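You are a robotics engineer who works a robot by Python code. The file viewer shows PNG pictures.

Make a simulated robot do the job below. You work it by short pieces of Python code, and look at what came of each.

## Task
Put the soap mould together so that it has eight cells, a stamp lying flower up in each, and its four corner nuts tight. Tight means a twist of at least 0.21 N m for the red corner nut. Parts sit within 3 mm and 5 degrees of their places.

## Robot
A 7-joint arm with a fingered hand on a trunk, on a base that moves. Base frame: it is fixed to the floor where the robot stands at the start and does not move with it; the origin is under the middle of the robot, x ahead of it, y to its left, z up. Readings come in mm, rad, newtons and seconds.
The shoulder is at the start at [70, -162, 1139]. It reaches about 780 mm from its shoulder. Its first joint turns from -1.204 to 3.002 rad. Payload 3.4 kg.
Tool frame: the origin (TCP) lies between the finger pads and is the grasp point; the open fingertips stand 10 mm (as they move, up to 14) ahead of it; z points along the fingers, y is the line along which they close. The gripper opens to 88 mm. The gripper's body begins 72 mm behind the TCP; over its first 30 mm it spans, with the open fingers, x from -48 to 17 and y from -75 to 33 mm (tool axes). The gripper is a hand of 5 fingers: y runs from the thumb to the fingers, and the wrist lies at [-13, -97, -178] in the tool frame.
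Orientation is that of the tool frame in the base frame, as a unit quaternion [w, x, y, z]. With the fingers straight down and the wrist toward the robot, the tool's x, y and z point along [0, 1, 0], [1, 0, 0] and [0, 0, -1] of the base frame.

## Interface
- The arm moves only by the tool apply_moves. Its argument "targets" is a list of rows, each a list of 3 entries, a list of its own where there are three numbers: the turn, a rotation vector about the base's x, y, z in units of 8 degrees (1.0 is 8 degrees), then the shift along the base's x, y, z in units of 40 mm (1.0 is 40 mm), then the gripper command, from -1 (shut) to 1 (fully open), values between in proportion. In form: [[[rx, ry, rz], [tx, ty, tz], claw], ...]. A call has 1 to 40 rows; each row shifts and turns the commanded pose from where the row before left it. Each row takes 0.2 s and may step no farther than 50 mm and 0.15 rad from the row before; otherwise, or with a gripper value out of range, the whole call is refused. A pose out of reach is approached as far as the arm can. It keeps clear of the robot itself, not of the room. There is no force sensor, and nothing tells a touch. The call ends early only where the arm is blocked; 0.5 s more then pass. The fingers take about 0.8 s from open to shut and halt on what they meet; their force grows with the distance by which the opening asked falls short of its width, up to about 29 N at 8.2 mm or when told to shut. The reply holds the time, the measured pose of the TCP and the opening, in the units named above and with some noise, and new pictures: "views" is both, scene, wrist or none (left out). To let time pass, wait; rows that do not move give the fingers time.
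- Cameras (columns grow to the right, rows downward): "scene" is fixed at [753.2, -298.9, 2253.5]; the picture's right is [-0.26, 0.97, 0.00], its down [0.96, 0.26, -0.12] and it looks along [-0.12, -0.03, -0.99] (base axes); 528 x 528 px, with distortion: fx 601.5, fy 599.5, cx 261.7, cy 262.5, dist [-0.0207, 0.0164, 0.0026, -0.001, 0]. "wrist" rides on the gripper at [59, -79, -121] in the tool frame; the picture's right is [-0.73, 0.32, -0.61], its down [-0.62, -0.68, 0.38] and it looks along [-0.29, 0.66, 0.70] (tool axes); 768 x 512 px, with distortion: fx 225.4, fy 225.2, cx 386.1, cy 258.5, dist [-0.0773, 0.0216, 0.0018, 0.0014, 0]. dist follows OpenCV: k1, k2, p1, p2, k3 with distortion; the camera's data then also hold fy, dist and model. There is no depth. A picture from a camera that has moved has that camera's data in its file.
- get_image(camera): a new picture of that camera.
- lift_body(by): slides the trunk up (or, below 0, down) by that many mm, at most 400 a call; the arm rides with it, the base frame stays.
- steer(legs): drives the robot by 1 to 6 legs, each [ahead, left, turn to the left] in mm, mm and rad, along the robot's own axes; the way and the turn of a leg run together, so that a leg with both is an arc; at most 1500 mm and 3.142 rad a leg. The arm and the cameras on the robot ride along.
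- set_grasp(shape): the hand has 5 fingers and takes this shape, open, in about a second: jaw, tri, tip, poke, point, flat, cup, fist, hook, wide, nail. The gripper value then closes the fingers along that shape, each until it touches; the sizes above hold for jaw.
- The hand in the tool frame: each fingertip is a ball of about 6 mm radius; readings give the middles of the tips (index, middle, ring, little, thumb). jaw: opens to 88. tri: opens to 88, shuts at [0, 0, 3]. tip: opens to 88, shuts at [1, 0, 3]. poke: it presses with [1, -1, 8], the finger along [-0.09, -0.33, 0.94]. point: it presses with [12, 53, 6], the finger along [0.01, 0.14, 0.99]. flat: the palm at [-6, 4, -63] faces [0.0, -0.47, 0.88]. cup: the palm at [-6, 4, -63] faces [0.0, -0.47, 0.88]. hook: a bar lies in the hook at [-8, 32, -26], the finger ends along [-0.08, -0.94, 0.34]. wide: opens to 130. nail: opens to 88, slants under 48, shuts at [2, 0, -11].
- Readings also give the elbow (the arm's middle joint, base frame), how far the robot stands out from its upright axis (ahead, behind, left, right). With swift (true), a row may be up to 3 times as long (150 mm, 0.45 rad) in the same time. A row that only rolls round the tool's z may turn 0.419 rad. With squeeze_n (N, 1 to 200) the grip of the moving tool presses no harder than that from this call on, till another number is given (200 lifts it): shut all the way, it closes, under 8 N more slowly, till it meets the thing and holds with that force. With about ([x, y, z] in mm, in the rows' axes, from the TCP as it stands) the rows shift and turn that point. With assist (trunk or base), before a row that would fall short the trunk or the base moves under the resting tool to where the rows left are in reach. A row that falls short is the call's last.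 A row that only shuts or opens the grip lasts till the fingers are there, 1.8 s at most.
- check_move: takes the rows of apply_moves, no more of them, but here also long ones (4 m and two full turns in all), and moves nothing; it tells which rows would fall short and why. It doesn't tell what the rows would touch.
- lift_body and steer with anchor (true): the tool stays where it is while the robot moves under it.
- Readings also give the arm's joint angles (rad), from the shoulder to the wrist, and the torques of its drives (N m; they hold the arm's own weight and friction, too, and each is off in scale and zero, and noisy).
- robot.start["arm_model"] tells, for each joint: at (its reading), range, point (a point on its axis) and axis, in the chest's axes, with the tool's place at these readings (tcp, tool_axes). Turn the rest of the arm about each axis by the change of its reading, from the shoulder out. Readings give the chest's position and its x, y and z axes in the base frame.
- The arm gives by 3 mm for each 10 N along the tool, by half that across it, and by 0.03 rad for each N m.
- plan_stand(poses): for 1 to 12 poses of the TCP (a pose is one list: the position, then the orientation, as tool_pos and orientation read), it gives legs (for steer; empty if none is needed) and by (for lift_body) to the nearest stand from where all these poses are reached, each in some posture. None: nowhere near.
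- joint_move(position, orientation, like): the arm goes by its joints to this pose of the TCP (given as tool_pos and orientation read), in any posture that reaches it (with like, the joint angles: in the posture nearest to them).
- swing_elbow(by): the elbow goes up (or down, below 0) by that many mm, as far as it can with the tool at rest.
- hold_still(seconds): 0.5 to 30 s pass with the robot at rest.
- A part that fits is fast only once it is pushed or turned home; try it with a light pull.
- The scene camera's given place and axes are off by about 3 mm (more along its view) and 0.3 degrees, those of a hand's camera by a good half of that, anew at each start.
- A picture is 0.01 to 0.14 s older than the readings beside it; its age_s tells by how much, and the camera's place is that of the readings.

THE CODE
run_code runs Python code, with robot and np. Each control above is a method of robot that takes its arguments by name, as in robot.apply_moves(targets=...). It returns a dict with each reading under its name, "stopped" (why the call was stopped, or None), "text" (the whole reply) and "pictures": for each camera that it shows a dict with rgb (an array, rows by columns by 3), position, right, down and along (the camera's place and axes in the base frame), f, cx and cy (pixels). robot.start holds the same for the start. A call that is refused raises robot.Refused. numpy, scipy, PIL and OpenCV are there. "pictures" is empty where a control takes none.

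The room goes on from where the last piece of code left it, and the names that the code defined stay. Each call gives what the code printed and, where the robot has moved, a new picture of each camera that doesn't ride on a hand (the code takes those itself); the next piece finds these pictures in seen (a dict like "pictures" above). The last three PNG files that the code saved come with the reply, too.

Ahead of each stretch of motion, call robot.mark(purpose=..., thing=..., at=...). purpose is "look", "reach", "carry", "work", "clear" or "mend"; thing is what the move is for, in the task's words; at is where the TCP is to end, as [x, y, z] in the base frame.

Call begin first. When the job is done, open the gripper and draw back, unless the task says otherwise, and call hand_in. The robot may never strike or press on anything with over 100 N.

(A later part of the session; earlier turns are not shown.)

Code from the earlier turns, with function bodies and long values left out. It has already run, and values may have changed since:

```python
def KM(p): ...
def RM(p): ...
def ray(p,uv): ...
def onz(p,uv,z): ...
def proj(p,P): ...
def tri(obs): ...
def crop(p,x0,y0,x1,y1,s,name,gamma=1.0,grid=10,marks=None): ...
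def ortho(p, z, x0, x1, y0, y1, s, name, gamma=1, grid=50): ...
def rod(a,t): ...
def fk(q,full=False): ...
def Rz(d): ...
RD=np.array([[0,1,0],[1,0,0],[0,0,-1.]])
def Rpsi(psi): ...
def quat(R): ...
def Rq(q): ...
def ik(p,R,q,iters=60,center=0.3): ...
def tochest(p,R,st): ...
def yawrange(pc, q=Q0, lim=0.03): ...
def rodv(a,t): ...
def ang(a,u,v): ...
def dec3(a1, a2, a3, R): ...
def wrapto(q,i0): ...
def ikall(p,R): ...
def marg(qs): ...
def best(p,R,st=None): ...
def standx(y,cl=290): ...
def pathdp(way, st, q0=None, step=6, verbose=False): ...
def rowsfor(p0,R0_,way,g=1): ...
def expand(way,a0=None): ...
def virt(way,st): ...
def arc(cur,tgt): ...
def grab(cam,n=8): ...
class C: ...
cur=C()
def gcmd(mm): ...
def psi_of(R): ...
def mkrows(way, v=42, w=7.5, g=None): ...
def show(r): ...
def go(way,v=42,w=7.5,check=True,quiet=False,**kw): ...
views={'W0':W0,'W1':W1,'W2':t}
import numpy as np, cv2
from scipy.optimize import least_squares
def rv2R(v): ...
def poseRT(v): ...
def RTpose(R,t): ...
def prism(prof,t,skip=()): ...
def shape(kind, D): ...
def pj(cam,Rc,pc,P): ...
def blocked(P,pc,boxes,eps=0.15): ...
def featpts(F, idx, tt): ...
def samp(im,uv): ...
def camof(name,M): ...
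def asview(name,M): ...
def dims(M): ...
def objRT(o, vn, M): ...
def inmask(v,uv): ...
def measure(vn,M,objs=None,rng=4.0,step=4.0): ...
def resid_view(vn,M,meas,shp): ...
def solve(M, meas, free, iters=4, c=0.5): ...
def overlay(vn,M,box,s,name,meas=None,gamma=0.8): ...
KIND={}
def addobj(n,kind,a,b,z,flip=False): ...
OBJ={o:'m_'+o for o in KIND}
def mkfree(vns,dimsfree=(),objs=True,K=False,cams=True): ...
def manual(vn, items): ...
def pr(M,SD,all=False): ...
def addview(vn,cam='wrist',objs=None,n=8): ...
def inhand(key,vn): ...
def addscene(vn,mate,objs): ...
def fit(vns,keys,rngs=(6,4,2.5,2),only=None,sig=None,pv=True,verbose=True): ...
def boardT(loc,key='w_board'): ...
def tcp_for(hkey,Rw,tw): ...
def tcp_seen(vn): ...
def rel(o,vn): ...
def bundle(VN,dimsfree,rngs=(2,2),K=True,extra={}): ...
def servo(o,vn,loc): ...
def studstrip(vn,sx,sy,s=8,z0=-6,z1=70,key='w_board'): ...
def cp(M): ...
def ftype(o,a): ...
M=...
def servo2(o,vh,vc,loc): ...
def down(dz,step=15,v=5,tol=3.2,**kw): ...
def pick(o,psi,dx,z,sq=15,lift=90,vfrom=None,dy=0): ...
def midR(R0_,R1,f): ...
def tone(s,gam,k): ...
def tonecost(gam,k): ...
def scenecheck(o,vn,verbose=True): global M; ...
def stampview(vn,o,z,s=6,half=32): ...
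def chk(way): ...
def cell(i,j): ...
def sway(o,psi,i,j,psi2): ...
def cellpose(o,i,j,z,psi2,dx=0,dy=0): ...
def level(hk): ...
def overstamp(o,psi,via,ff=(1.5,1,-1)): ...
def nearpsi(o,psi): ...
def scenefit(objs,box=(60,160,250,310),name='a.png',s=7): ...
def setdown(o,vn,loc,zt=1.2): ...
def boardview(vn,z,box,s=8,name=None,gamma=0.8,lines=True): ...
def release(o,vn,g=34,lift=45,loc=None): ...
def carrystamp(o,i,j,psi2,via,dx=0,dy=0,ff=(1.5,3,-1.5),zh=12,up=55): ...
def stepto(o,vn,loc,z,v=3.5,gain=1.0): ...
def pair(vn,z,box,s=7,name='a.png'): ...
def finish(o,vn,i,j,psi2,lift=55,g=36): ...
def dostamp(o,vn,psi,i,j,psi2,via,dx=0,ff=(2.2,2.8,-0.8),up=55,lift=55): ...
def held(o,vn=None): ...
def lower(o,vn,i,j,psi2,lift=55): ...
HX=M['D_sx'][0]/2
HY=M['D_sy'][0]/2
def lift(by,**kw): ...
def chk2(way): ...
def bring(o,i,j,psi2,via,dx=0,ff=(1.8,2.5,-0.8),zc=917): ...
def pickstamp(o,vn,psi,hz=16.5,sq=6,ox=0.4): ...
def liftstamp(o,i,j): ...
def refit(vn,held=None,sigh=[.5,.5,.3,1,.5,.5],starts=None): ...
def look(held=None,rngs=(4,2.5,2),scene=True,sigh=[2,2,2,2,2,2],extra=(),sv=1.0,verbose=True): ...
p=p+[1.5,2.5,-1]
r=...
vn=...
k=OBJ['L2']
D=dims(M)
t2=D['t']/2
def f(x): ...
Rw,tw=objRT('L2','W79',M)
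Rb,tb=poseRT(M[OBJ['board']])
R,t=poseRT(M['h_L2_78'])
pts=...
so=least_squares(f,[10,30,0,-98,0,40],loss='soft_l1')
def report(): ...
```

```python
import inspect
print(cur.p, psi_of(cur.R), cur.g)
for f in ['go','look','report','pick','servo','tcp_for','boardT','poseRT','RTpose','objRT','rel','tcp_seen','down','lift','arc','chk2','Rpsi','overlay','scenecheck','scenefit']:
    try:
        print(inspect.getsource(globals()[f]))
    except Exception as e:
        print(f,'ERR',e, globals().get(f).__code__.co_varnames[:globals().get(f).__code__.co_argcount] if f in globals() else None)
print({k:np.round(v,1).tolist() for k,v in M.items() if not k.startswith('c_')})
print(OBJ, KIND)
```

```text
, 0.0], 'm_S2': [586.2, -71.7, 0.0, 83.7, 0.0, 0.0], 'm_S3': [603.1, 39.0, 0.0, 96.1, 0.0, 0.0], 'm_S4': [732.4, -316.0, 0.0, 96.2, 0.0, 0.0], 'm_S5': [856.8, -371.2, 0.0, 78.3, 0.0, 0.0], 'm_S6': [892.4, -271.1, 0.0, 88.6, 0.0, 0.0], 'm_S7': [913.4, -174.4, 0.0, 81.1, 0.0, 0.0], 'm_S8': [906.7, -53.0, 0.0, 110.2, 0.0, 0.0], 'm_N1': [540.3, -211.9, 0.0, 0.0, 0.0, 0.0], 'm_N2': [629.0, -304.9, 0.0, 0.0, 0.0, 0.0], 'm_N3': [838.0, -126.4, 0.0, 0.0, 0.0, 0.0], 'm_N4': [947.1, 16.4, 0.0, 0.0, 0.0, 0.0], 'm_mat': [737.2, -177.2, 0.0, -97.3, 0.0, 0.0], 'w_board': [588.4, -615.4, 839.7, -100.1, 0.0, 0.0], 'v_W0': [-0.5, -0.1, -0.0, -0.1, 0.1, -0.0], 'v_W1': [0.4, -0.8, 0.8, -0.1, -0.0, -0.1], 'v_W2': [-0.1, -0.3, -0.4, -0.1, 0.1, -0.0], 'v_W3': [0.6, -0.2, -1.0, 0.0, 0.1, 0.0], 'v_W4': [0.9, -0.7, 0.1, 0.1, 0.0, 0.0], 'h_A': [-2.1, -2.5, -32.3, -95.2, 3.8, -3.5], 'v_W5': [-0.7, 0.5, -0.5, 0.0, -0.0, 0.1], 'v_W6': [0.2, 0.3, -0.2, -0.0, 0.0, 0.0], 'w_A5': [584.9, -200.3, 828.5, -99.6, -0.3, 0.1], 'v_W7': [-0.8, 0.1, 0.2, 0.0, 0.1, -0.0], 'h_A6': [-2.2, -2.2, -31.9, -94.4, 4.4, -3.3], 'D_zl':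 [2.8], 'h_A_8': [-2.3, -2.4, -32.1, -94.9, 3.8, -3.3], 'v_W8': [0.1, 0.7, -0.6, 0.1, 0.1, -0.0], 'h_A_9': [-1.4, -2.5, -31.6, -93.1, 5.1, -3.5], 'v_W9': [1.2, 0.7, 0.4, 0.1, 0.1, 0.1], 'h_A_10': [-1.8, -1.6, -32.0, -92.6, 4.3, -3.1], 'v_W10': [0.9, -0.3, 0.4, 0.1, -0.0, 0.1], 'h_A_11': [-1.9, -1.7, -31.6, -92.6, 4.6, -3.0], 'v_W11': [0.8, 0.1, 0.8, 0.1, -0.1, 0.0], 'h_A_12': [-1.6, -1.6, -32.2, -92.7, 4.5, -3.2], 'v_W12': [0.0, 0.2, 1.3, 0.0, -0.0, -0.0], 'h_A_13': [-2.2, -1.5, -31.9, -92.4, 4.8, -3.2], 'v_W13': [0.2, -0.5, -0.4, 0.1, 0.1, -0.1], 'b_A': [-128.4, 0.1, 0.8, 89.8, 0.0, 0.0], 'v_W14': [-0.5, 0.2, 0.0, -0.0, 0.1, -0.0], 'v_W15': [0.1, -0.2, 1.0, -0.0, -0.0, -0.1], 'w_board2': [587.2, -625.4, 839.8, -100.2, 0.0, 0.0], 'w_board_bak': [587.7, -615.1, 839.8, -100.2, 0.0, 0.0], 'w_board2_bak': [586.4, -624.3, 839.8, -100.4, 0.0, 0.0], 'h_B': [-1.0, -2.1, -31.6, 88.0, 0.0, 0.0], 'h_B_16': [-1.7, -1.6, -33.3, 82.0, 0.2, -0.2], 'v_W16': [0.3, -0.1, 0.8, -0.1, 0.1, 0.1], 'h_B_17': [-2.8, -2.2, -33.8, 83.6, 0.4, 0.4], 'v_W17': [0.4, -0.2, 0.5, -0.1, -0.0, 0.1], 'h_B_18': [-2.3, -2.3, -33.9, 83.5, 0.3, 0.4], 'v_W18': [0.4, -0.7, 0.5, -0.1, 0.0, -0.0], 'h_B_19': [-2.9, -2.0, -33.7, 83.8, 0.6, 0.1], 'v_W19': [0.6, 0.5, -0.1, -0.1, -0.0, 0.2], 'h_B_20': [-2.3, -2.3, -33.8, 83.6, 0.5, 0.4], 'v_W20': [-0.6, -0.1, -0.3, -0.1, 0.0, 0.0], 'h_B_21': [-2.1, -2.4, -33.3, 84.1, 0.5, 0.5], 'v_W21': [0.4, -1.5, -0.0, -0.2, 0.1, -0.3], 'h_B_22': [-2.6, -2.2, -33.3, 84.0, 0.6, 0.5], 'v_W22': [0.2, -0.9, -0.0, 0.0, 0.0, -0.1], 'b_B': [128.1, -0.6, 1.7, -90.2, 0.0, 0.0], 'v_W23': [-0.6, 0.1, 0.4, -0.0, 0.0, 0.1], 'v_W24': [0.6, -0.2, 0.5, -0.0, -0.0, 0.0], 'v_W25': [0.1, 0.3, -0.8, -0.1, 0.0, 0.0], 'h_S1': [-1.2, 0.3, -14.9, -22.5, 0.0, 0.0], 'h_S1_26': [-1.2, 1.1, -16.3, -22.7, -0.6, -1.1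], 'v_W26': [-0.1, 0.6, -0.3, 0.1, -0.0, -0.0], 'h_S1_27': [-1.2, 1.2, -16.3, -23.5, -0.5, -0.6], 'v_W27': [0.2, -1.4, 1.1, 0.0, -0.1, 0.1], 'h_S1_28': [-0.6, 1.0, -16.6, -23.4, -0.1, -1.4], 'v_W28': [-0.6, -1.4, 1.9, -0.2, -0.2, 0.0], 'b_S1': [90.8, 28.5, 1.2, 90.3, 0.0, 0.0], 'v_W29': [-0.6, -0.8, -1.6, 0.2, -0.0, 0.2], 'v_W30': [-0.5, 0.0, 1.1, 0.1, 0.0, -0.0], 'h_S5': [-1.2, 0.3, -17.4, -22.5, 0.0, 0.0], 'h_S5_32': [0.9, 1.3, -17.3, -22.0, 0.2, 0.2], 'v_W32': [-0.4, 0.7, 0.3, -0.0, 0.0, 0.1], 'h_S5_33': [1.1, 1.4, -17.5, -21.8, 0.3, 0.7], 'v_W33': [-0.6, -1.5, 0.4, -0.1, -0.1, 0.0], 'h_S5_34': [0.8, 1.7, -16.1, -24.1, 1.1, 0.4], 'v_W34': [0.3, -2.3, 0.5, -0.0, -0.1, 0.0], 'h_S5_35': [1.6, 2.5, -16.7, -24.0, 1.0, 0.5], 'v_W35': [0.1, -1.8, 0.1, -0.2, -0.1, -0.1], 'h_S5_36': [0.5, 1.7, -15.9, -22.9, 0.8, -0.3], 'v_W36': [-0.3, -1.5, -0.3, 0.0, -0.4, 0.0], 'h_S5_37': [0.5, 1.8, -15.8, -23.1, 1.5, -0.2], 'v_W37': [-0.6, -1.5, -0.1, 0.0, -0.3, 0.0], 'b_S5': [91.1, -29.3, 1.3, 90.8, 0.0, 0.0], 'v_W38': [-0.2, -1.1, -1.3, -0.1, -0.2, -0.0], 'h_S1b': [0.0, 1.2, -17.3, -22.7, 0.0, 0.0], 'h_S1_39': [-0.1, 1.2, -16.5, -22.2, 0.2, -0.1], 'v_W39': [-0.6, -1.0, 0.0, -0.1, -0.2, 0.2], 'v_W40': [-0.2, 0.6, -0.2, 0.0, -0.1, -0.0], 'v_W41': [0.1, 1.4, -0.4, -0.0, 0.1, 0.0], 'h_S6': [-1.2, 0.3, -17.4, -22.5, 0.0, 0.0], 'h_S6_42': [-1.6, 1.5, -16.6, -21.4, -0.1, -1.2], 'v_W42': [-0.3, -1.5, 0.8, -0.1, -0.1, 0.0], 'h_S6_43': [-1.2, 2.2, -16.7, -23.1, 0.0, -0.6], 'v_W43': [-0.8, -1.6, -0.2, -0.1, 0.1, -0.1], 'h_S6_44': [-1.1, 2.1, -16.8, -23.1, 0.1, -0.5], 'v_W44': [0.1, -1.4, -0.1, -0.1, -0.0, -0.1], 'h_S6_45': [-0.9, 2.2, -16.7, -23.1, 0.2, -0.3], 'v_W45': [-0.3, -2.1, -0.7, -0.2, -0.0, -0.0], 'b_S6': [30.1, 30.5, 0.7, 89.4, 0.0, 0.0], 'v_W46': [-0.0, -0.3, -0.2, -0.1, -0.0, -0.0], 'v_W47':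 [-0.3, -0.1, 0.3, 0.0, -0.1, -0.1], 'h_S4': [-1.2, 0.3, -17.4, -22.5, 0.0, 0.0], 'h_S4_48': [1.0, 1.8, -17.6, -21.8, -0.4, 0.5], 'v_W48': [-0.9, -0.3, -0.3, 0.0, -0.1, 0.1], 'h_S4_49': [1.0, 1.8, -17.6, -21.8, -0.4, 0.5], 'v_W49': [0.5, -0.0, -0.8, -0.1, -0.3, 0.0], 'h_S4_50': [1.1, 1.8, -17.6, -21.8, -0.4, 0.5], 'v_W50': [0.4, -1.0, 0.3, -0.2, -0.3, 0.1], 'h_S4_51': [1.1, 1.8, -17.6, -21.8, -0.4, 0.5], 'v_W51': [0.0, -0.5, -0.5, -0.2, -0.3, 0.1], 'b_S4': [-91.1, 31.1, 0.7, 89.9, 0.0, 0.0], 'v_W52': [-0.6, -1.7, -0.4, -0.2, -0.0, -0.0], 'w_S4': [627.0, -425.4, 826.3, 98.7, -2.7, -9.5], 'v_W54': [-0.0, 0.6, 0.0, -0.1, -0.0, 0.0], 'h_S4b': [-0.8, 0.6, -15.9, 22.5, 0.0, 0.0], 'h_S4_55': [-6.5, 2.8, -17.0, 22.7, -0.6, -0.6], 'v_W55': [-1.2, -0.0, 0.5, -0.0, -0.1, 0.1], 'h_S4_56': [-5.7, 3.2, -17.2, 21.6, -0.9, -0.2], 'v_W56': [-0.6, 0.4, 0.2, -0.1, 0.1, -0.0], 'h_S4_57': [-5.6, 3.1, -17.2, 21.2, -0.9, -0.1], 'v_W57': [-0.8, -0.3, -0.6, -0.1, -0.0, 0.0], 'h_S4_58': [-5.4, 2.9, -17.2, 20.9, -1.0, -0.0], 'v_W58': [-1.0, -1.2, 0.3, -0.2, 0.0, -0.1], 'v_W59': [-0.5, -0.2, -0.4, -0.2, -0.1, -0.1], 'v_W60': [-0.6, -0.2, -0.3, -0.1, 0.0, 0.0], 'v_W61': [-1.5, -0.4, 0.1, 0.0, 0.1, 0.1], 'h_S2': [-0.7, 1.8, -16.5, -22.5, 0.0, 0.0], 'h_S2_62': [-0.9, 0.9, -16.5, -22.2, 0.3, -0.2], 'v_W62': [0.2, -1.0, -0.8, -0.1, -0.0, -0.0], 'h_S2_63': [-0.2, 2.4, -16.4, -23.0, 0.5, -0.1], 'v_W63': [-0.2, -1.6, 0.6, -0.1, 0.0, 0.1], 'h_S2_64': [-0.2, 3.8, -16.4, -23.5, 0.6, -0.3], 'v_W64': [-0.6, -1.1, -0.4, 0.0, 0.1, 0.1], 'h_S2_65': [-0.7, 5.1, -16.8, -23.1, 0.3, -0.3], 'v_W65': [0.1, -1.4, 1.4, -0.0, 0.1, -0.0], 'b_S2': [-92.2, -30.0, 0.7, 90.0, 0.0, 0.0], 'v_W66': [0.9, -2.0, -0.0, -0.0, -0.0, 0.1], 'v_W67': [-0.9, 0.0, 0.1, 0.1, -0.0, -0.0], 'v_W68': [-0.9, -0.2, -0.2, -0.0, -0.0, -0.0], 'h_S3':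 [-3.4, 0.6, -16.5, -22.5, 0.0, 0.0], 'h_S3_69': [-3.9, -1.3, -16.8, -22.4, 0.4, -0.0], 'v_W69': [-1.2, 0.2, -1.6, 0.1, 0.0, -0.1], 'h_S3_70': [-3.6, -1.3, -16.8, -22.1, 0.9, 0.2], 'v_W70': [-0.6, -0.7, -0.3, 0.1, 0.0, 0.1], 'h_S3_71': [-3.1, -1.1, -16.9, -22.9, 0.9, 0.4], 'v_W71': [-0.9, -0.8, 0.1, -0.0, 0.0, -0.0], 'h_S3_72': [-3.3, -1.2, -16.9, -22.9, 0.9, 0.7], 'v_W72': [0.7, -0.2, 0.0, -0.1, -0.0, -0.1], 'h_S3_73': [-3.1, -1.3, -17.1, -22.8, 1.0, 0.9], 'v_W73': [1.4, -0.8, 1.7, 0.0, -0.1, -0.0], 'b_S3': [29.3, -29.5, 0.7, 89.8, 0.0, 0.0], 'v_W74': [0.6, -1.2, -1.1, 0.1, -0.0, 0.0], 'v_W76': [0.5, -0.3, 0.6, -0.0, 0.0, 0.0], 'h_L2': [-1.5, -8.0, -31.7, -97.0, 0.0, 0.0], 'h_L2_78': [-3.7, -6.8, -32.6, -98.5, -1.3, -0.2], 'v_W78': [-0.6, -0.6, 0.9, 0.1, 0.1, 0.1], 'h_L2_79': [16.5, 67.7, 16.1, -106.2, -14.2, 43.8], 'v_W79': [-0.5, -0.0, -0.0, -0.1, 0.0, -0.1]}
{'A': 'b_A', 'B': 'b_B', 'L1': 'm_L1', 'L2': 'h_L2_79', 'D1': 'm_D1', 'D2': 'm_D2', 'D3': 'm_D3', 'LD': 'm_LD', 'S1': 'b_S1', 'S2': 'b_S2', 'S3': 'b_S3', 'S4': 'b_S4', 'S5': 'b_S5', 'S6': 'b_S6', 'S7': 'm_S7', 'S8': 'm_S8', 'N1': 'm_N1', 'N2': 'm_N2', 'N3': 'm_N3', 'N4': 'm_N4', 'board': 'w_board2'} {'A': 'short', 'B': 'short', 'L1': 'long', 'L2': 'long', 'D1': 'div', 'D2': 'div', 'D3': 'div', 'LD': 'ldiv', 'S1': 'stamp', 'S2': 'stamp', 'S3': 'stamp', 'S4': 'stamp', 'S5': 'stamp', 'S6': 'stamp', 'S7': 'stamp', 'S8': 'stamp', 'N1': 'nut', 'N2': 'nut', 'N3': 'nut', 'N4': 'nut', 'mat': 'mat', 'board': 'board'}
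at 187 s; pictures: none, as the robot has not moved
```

```python
print(cur.p, psi_of(cur.R), cur.g)
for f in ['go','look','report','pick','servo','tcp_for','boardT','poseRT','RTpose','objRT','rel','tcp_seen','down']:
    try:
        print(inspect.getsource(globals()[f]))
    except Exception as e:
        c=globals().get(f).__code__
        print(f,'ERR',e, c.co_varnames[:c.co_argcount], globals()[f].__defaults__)
```

```text
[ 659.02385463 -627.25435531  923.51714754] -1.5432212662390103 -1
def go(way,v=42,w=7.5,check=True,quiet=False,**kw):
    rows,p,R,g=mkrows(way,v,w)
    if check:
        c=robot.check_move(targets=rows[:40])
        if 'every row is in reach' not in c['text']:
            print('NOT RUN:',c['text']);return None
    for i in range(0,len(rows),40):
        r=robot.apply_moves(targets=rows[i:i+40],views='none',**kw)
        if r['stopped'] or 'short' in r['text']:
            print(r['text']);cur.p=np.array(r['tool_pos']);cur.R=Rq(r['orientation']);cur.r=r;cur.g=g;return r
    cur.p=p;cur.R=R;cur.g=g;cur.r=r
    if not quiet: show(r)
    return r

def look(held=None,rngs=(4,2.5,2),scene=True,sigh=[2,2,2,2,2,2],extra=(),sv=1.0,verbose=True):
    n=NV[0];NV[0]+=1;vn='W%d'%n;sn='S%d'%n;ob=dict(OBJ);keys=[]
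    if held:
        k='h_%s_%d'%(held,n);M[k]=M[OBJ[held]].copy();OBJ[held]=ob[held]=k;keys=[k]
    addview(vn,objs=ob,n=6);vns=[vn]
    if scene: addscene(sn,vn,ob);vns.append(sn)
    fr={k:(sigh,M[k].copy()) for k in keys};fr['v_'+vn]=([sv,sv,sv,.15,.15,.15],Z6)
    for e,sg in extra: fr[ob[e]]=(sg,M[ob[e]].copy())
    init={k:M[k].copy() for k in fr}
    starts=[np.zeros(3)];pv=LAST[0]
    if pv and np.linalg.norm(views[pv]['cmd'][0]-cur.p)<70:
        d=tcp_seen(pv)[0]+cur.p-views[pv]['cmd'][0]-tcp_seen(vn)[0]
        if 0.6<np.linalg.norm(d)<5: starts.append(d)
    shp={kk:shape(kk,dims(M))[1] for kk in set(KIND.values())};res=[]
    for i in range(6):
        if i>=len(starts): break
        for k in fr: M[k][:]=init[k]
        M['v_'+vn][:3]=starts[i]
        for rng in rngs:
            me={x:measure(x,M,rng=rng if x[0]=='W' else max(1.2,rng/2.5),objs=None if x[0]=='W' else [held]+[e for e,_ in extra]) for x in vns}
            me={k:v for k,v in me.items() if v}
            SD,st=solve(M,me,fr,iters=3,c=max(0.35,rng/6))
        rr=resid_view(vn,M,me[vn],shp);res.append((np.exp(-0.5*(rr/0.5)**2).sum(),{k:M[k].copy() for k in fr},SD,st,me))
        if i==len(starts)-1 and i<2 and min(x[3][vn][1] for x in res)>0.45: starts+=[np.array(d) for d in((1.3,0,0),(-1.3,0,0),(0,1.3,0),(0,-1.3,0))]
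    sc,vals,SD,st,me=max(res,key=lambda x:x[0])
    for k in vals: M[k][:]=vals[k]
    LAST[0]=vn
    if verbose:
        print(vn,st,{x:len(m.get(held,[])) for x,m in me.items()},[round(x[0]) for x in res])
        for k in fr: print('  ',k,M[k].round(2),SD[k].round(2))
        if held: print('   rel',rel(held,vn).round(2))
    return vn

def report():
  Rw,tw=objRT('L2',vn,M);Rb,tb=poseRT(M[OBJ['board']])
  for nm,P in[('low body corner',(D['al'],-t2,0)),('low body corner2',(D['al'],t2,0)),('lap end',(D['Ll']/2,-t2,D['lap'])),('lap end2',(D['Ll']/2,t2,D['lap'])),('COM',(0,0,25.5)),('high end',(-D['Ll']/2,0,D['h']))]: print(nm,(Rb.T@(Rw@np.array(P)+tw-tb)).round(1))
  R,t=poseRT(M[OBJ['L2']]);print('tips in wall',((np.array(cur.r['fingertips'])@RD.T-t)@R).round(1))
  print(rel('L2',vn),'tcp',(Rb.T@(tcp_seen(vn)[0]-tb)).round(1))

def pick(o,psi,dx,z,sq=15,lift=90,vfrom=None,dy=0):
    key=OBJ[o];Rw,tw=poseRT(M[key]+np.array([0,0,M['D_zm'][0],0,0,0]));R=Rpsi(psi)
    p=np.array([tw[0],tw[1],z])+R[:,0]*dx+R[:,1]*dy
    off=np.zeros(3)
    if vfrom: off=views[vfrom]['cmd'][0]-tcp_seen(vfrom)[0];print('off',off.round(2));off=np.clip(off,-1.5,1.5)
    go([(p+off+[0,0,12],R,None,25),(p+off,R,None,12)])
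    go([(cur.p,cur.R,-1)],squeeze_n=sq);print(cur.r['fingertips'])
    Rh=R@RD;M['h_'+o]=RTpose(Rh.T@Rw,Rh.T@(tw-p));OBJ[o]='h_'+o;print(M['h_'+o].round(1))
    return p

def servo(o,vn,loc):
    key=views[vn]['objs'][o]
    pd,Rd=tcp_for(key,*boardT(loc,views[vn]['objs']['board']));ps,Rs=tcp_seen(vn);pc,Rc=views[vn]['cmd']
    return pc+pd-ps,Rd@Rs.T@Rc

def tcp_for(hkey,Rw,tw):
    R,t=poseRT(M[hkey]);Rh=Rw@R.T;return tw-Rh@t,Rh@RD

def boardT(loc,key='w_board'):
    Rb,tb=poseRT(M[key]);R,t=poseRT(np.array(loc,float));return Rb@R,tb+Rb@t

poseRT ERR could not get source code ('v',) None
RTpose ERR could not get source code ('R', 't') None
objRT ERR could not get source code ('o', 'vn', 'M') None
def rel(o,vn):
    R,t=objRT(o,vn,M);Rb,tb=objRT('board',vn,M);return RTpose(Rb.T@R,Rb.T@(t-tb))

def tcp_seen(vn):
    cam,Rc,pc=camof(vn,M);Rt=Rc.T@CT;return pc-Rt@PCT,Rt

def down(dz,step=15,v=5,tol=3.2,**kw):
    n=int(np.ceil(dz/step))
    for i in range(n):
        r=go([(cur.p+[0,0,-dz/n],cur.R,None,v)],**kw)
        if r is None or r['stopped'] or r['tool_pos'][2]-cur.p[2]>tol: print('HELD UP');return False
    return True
at 187 s; pictures: none, as the robot has not moved
```

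```python
import os
from PIL import Image
print(os.getcwd())
w=robot.get_image(camera='wrist');s=robot.get_image(camera='scene')
Image.fromarray(w['pictures']['wrist']['rgb']).resize((1536,1024),Image.LANCZOS).save('a.png')
Image.fromarray(s['pictures']['scene']['rgb']).resize((1584,1584),Image.LANCZOS).save('b.png')
print(w['text'][:1500])
report()
```

```text
/workdir/runs/start0
taken
low body corner [ 4.3 45.4 23. ]
low body corner2 [ 5.  64.7 19. ]
lap end [41.3 43.1 19.2]
lap end2 [42.  62.4 15.2]
COM [-59.6  78.1 119.1]
high end [-147.   105.8  234.6]
tips in wall [[ 57.6  14.1  32.1]
 [ 66.1  14.1  42.9]
 [ 74.1   8.2  54.5]
 [ 75.7  10.8  69.7]
 [ 61.2 -12.5  29.9]]
[-77.66389926  75.14676067 101.34575294  -7.1616368  -13.06843828  43.98079399] tcp [-8.3 69.2 85.1]
at 187 s; pictures: a.png, b.png
```

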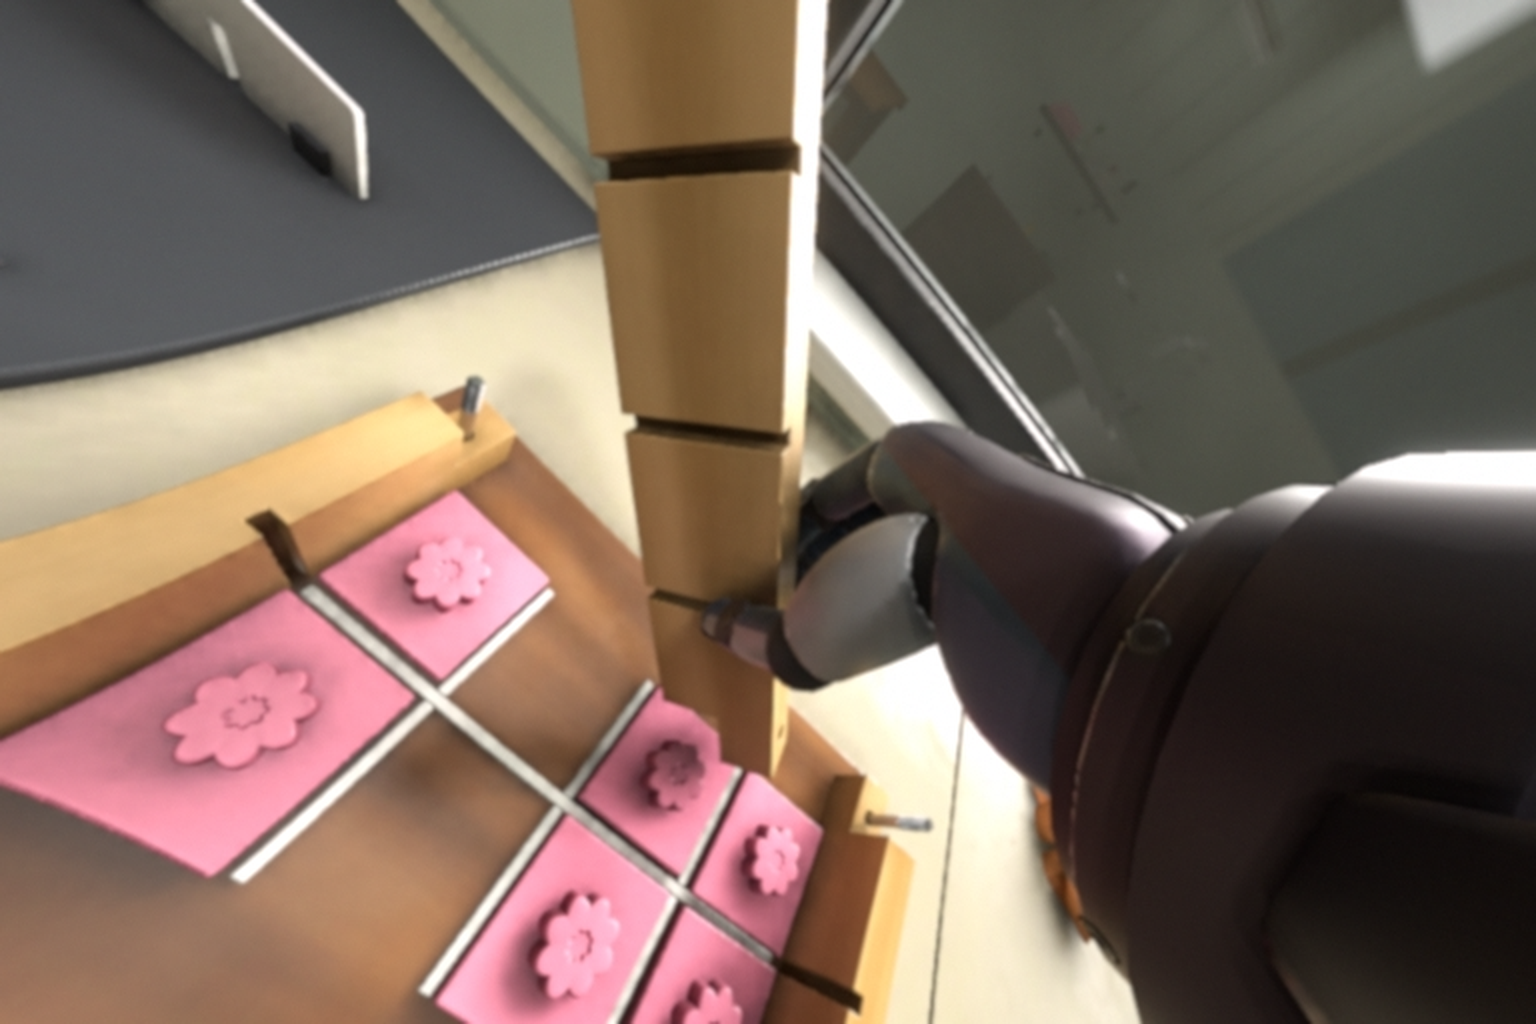

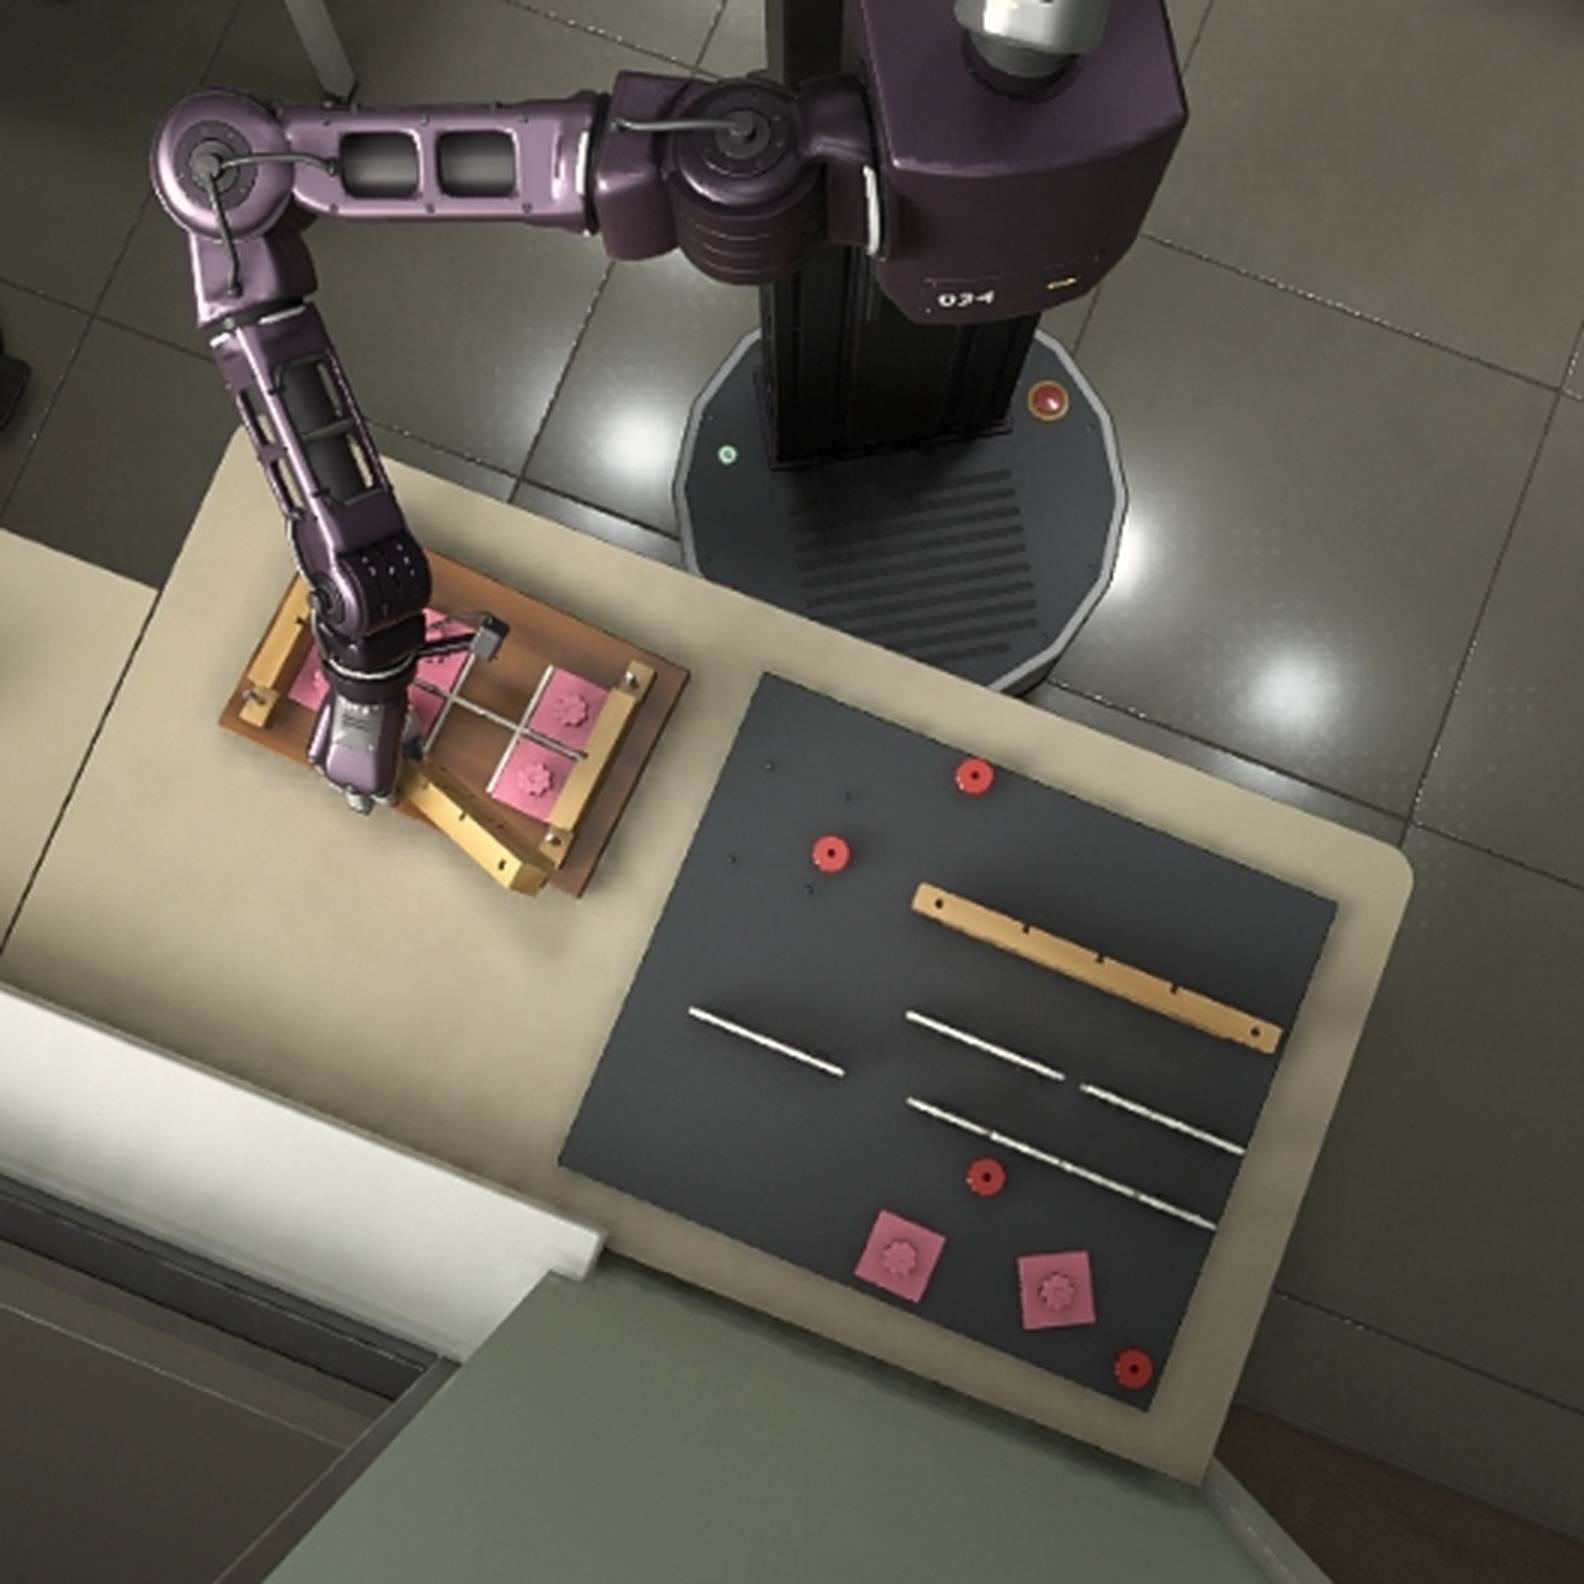

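```python
print(views['W78']['cmd'][0],psi_of(views['W78']['cmd'][1]),M['m_L2'],M['m_L1'])
R,t=poseRT(M['h_L2_79'])
def inwall(P): return ((np.array(P)@RD.T-t)@R).round(1)
print('cam',inwall([59,-79,-121]),'wrist',inwall([-13,-97,-178]),'tcp',inwall([0,0,0]))
print('zt',[ (k,M[k]) for k in M if k.startswith('D_')])
for (x,y,yaw) in [(790,-640,-100),(800,-660,-100),(790,-680,-100),(780,-660,-90),(780,-660,-110)]:
    Rw,tw=poseRT(np.array([x,y,822.5,yaw,0,0.]))
    p,Rt=tcp_for('h_L2_79',Rw,tw)
    cam=p+Rt@np.array([59,-79,-121]);wr=p+Rt@np.array([-13,-97,-178])
    Rb,tb=poseRT(M['w_board2'])
    rows,_,_,_=mkrows([(cur.p+[20,0,25],cur.R),(p+[-30,0,70],midR(cur.R,Rt,0.5) if 'midR' in globals() else Rt),(p+[0,0,20],Rt),(p,Rt)],30,6)
    c=robot.check_move(targets=rows)
    print(x,y,yaw,p.round(1),'cam',cam.round(0),(Rb.T@(cam-tb)).round(0),'wrist',wr.round(0),c['text'][:300])
print(robot.start['arm_model'])
```

```text
[ 686.60623443 -248.39340633  920.98109324] -0.32655796889143573 [ 683.56066295 -257.88472717    0.          -97.32655797    0.            0.        ] [663.45252109 -88.56301278   0.         -97.16095996   0.           0.        ]
cam [ -38.5 -113.2   77. ] wrist [ -24.1 -129.7  167.9] tcp [61.1  0.2 37.1]
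zt [('D_t', array([19.68452709])), ('D_h', array([47.23497477])), ('D_lap', array([23.32791863])), ('D_Ls', array([171.45633391])), ('D_Ll', array([291.65849716])), ('D_sx', array([256.21630031])), ('D_sy', array([135.76902657])), ('D_pitch', array([60.02195337])), ('D_Ld', array([125.97128988])), ('D_LD', array([244.15653448])), ('D_td', array([3.79619365])), ('D_hd', array([44.63269079])), ('D_a', array([52.6])), ('D_ha', array([6.04501735])), ('D_rf', array([9.])), ('D_hf', array([14.3])), ('D_rn', array([13.00452118])), ('D_hn', array([14.3877248])), ('D_bx', array([319.12301236])), ('D_by', array([197.11163895])), ('D_bh', array([17.61745455])), ('D_hs', array([60.])), ('D_ds', array([6.])), ('D_mx', array([491.3804608])), ('D_my', array([421.48611562])), ('D_zm', array([828.32362909])), ('D_al', array([116.77195305])), ('D_as', array([56.58806875])), ('D_zl', array([2.80738892]))]
790 -640 -100 [ 779.6 -700.2  859.6] cam [ 685. -582.  899.] [-60.  89.  60.] wrist [ 666. -594.  990.] every row is in reach
fingertips at the last pose, as now bent (base frame): [[791.0, -700.0, 856.0], [790.0, -710.0, 866.0], [783.0, -717.0, 878.0], [786.0, -718.0, 893.0], [765.0, -699.0, 853.0]]
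800 -660 -100 [ 789.6 -720.2  859.6] cam [ 695. -602.  899.] [-42. 102.  60.] wrist [ 676. -614.  990.] every row is in reach
fingertips at the last pose, as now bent (base frame): [[802.0, -720.0, 855.0], [800.0, -730.0, 866.0], [793.0, -737.0, 878.0], [796.0, -738.0, 893.0], [775.0, -719.0, 853.0]]
790 -680 -100 [ 779.6 -740.2  859.6] cam [ 685. -622.  899.] [-20.  96.  60.] wrist [ 666. -634.  990.] every row is in reach
fingertips at the last pose, as now bent (base frame): [[792.0, -740.0, 855.0], [790.0, -750.0, 866.0], [783.0, -757.0, 878.0], [786.0, -758.0, 893.0], [765.0, -739.0, 853.0]]
780 -660 -90 [ 780.2 -721.1  859.6] cam [ 667. -622.  899.] [-18.  78.  60.] wrist [ 650. -636.  990.] every row is in reach
fingertips at the last pose, as now bent (base frame): [[792.0, -719.0, 855.0], [792.0, -728.0, 866.0], [786.0, -737.0, 878.0], [789.0, -738.0, 893.0], [766.0, -722.0, 853.0]]
780 -660 -110 [ 759.3 -717.5  859.6] cam [ 687. -585.  899.] [-57.  91.  60.] wrist [ 666. -593.  990.] every row is in reach
fingertips at the last pose, as now bent (base frame): [[772.0, -720.0, 856.0], [769.0, -729.0, 866.0], [760.0, -735.0, 878.0], [763.0, -737.0, 893.0], [746.0, -715.0, 853.0]]
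{'at': [2.41152, 0.18466, -1.70484, 1.94587, 1.71531, -1.40988, 1.73678], 'range': [[-1.15192, 2.96706], [-0.40143, 2.56563], [-2.56563, 2.56563], [0.03491, 2.51327], [-2.86234, 2.86234], [-1.41372, 1.41372], [-3.00197, 3.00197]], 'point': [[69.4, -94.2, 0.1], [69.4, -160.8, 0.2], [130.1, -177.7, 68.1], [278.1, -189.6, 227.9], [294.9, -102.9, 229.0], [288.8, 69.9, 188.9], [321.9, 70.0, 145.0]], 'axis': [[0.0, -1.0, 0.0008], [0.7455, -0.0005, -0.6665], [0.6552, -0.1831, 0.733], [-0.7225, 0.1318, 0.6787], [-0.0345, 0.9735, -0.2259], [0.7874, 0.1657, 0.5937], [0.602, 0.0006, -0.7985]], 'slides': [False, False, False, False, False, False, False], 'tcp': [385.7, 82.6, 11.1], 'tool_axes': [[-0.0008, 1.0, 0.0001], [1.0, 0.0008, 0.0002], [0.0002, 0.0001, -1.0]]}
at 187 s; pictures: scene
```

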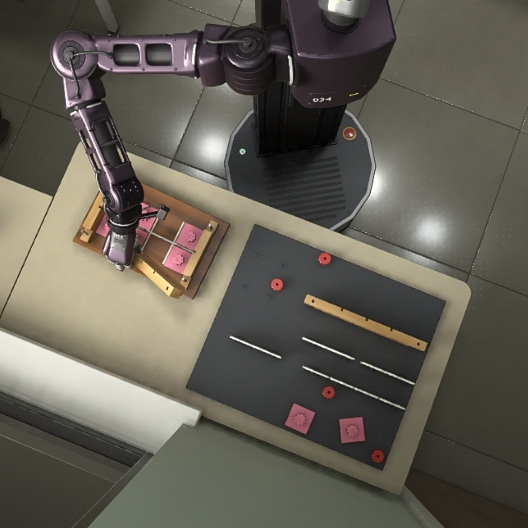

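```python
Rw,tw=poseRT(np.array([800,-660,822.5,-100,0,0.]))
pT,RT=tcp_for('h_L2_79',Rw,tw)
robot.mark(purpose='mend',thing='long wall',at=[float(x) for x in pT])
R0=cur.R.copy();p0=cur.p.copy()
way=[(p0+[22,-4,18],R0,None,15),(p0+[85,-45,15],midR(R0,RT,0.3)),(pT+[0,0,45],midR(R0,RT,0.8)),(pT+[0,0,25],RT,None,10)]
r=go(way,v=20,w=4)
vn=look('L2',rngs=(8,5,3,2),sigh=[5,5,5,4,4,4])
print(RTpose(*objRT('L2',vn,M)).round(2));report()
overlay(vn,M,(0,0,768,512),2,'a.png',1)
```

```text
t 190.1 pos [788.1, -721.2, 885.1] d [-1.5 -1.   0.5] psi 6.4 dR [ 0.3 -0.3 -0.3] gap 9.6 stopped None
   q [1.384, 1.344, -2.14, 1.442, 0.271, -0.908, 1.107] tq [7.19, 2.49, 3.82, -2.03, -0.45, -0.34, 0.09]
W80 {'W80': (149, 0.88), 'S80': (39, 0.13)} {'W80': 75, 'S80': 39} [49, 73, 64, 49, 37]
   h_L2_80 [   9.63   70.04   16.73 -101.34  -14.4    45.4 ] [0.34 0.44 0.52 0.25 0.42 0.1 ]
   v_W80 [ 1.81 -0.36  0.18 -0.04  0.29 -0.17] [0.16 0.61 0.95 0.15 0.13 0.06]
   rel [ -1.82 208.41   7.17   3.31  -3.64   0.86]
[ 792.63 -660.57  846.96  -96.92   -3.64    0.86]
low body corner [115.3 205.3   6. ]
low body corner2 [114.2 224.9   4.8]
lap end [144.6 208.4  28.9]
lap end2 [143.4 228.1  27.6]
COM [ -1.5 210.   32.6]
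high end [-146.9  203.1   56.5]
tips in wall [[ 56.3  14.6  31.3]
 [ 65.8  14.9  45. ]
 [ 75.9   9.4  57.1]
 [ 75.8   8.9  72.6]
 [ 59.7 -11.8  30.9]]
[ -1.82163969 208.40786344   7.16922858   3.30779841  -3.64309397   0.85767889] tcp [ 59.5 215.7  45.5]
at 190 s; pictures: scene, a.png
```

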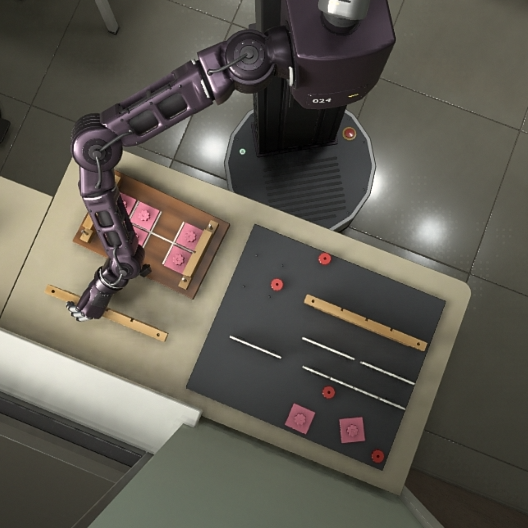

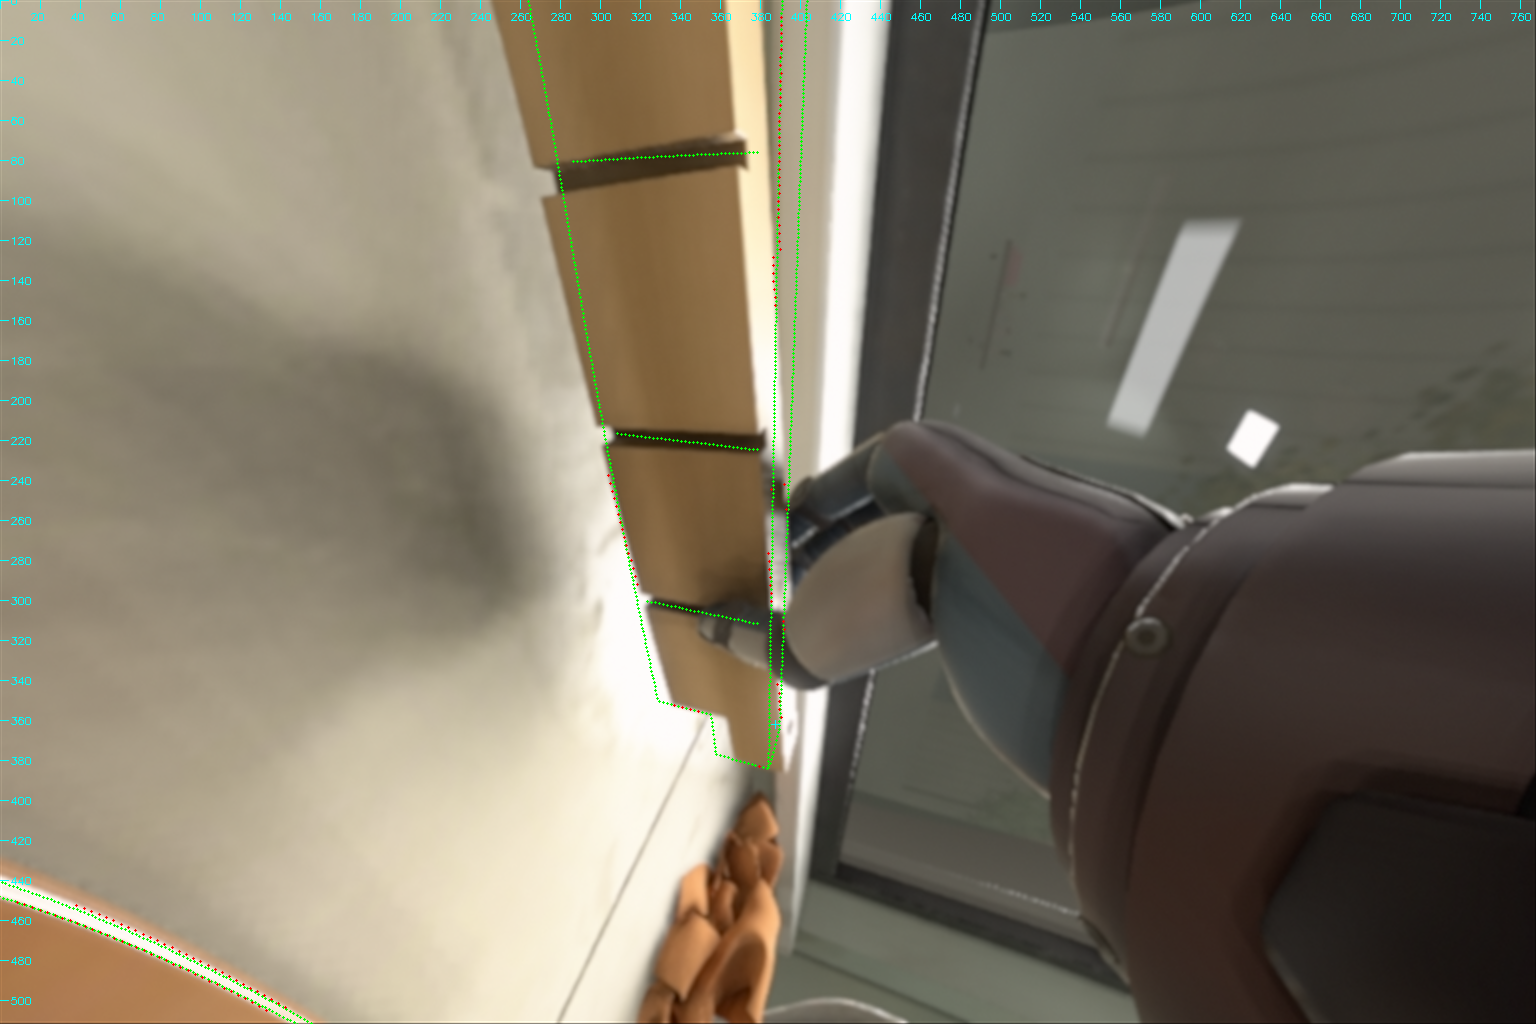

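```python
from scipy.optimize import least_squares
D=dims(M);t2=D['t']/2
def ptfit(o,vn,pts,sig=(10,10,10,10,10,10)):
    k=views[vn]['objs'][o];x0=M[k].copy()
    def f(x):
        M[k][:]=x;R,t=objRT(o,vn,M);V=asview(vn,M)
        return np.r_[(proj(V,np.array([p for p,_ in pts])@R.T+t)-np.array([u for _,u in pts])).ravel(),(x-x0)/np.array(sig)]
    s=least_squares(f,x0);M[k][:]=s.x;print(s.x.round(2),np.abs(s.fun[:-6]).max().round(1))
M['v_W80'][:]=0
ptfit('L2','W80',[((-60,-t2,0),(268.5,91)),((-60,-t2,D['h']),(367.5,75.5)),((0,-t2,0),(300.5,217.5)),((0,-t2,D['h']),(379.5,220)),((60,-t2,0),(322,300)),((D['al'],-t2,0),(336,352)),((D['al'],-t2,D['lap']),(362,358)),((D['Ll']/2,-t2,D['lap']),(366,380))])
k=OBJ['L2']
me=fit(['W80','S80'],[k],rngs=(3,2.5,2),only=['L2'],sig={k:[3,3,3,3,3,3]})
print(RTpose(*objRT('L2',vn,M)).round(2));report()
overlay(vn,M,(150,0,550,420),2.5,'a.png',1);overlay('S80',M,(20,240,200,360),7,'b.png',1)
```

```text
[  12.07   70.74   11.2  -102.25  -13.86   40.34] 0.9
{'W80': (201, 0.12), 'S80': (45, 0.16)}
   h_L2_80 [  10.8    70.87   12.58 -102.    -13.16   40.81] [0.11 0.34 0.38 0.11 0.15 0.08]
   v_W80 [ 1.73 -0.45 -0.08  0.04 -0.   -0.1 ] [0.21 0.51 0.66 0.12 0.12 0.09]
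    W80 {'L2': 201}
    S80 {'L2': 45}
[ 794.21 -662.89  843.12  -97.26   -1.66   -3.49]
low body corner [117.1 206.7  10.7]
low body corner2 [116.1 226.3  10.1]
lap end [144.6 208.8  35.8]
lap end2 [143.6 228.5  35.2]
COM [ -1.4 211.   28.8]
high end [-148.1  203.9   41.6]
tips in wall [[ 56.6  14.1  29.9]
 [ 67.1  14.9  42.9]
 [ 78.2   9.8  54.3]
 [ 79.3   9.8  69.8]
 [ 60.3 -12.3  30. ]]
[  0.17867055 210.37585611   3.3232304    2.96481052  -1.65535665  -3.49020763] tcp [ 59.6 215.7  45. ]
at 190 s; pictures: a.png, b.png
```

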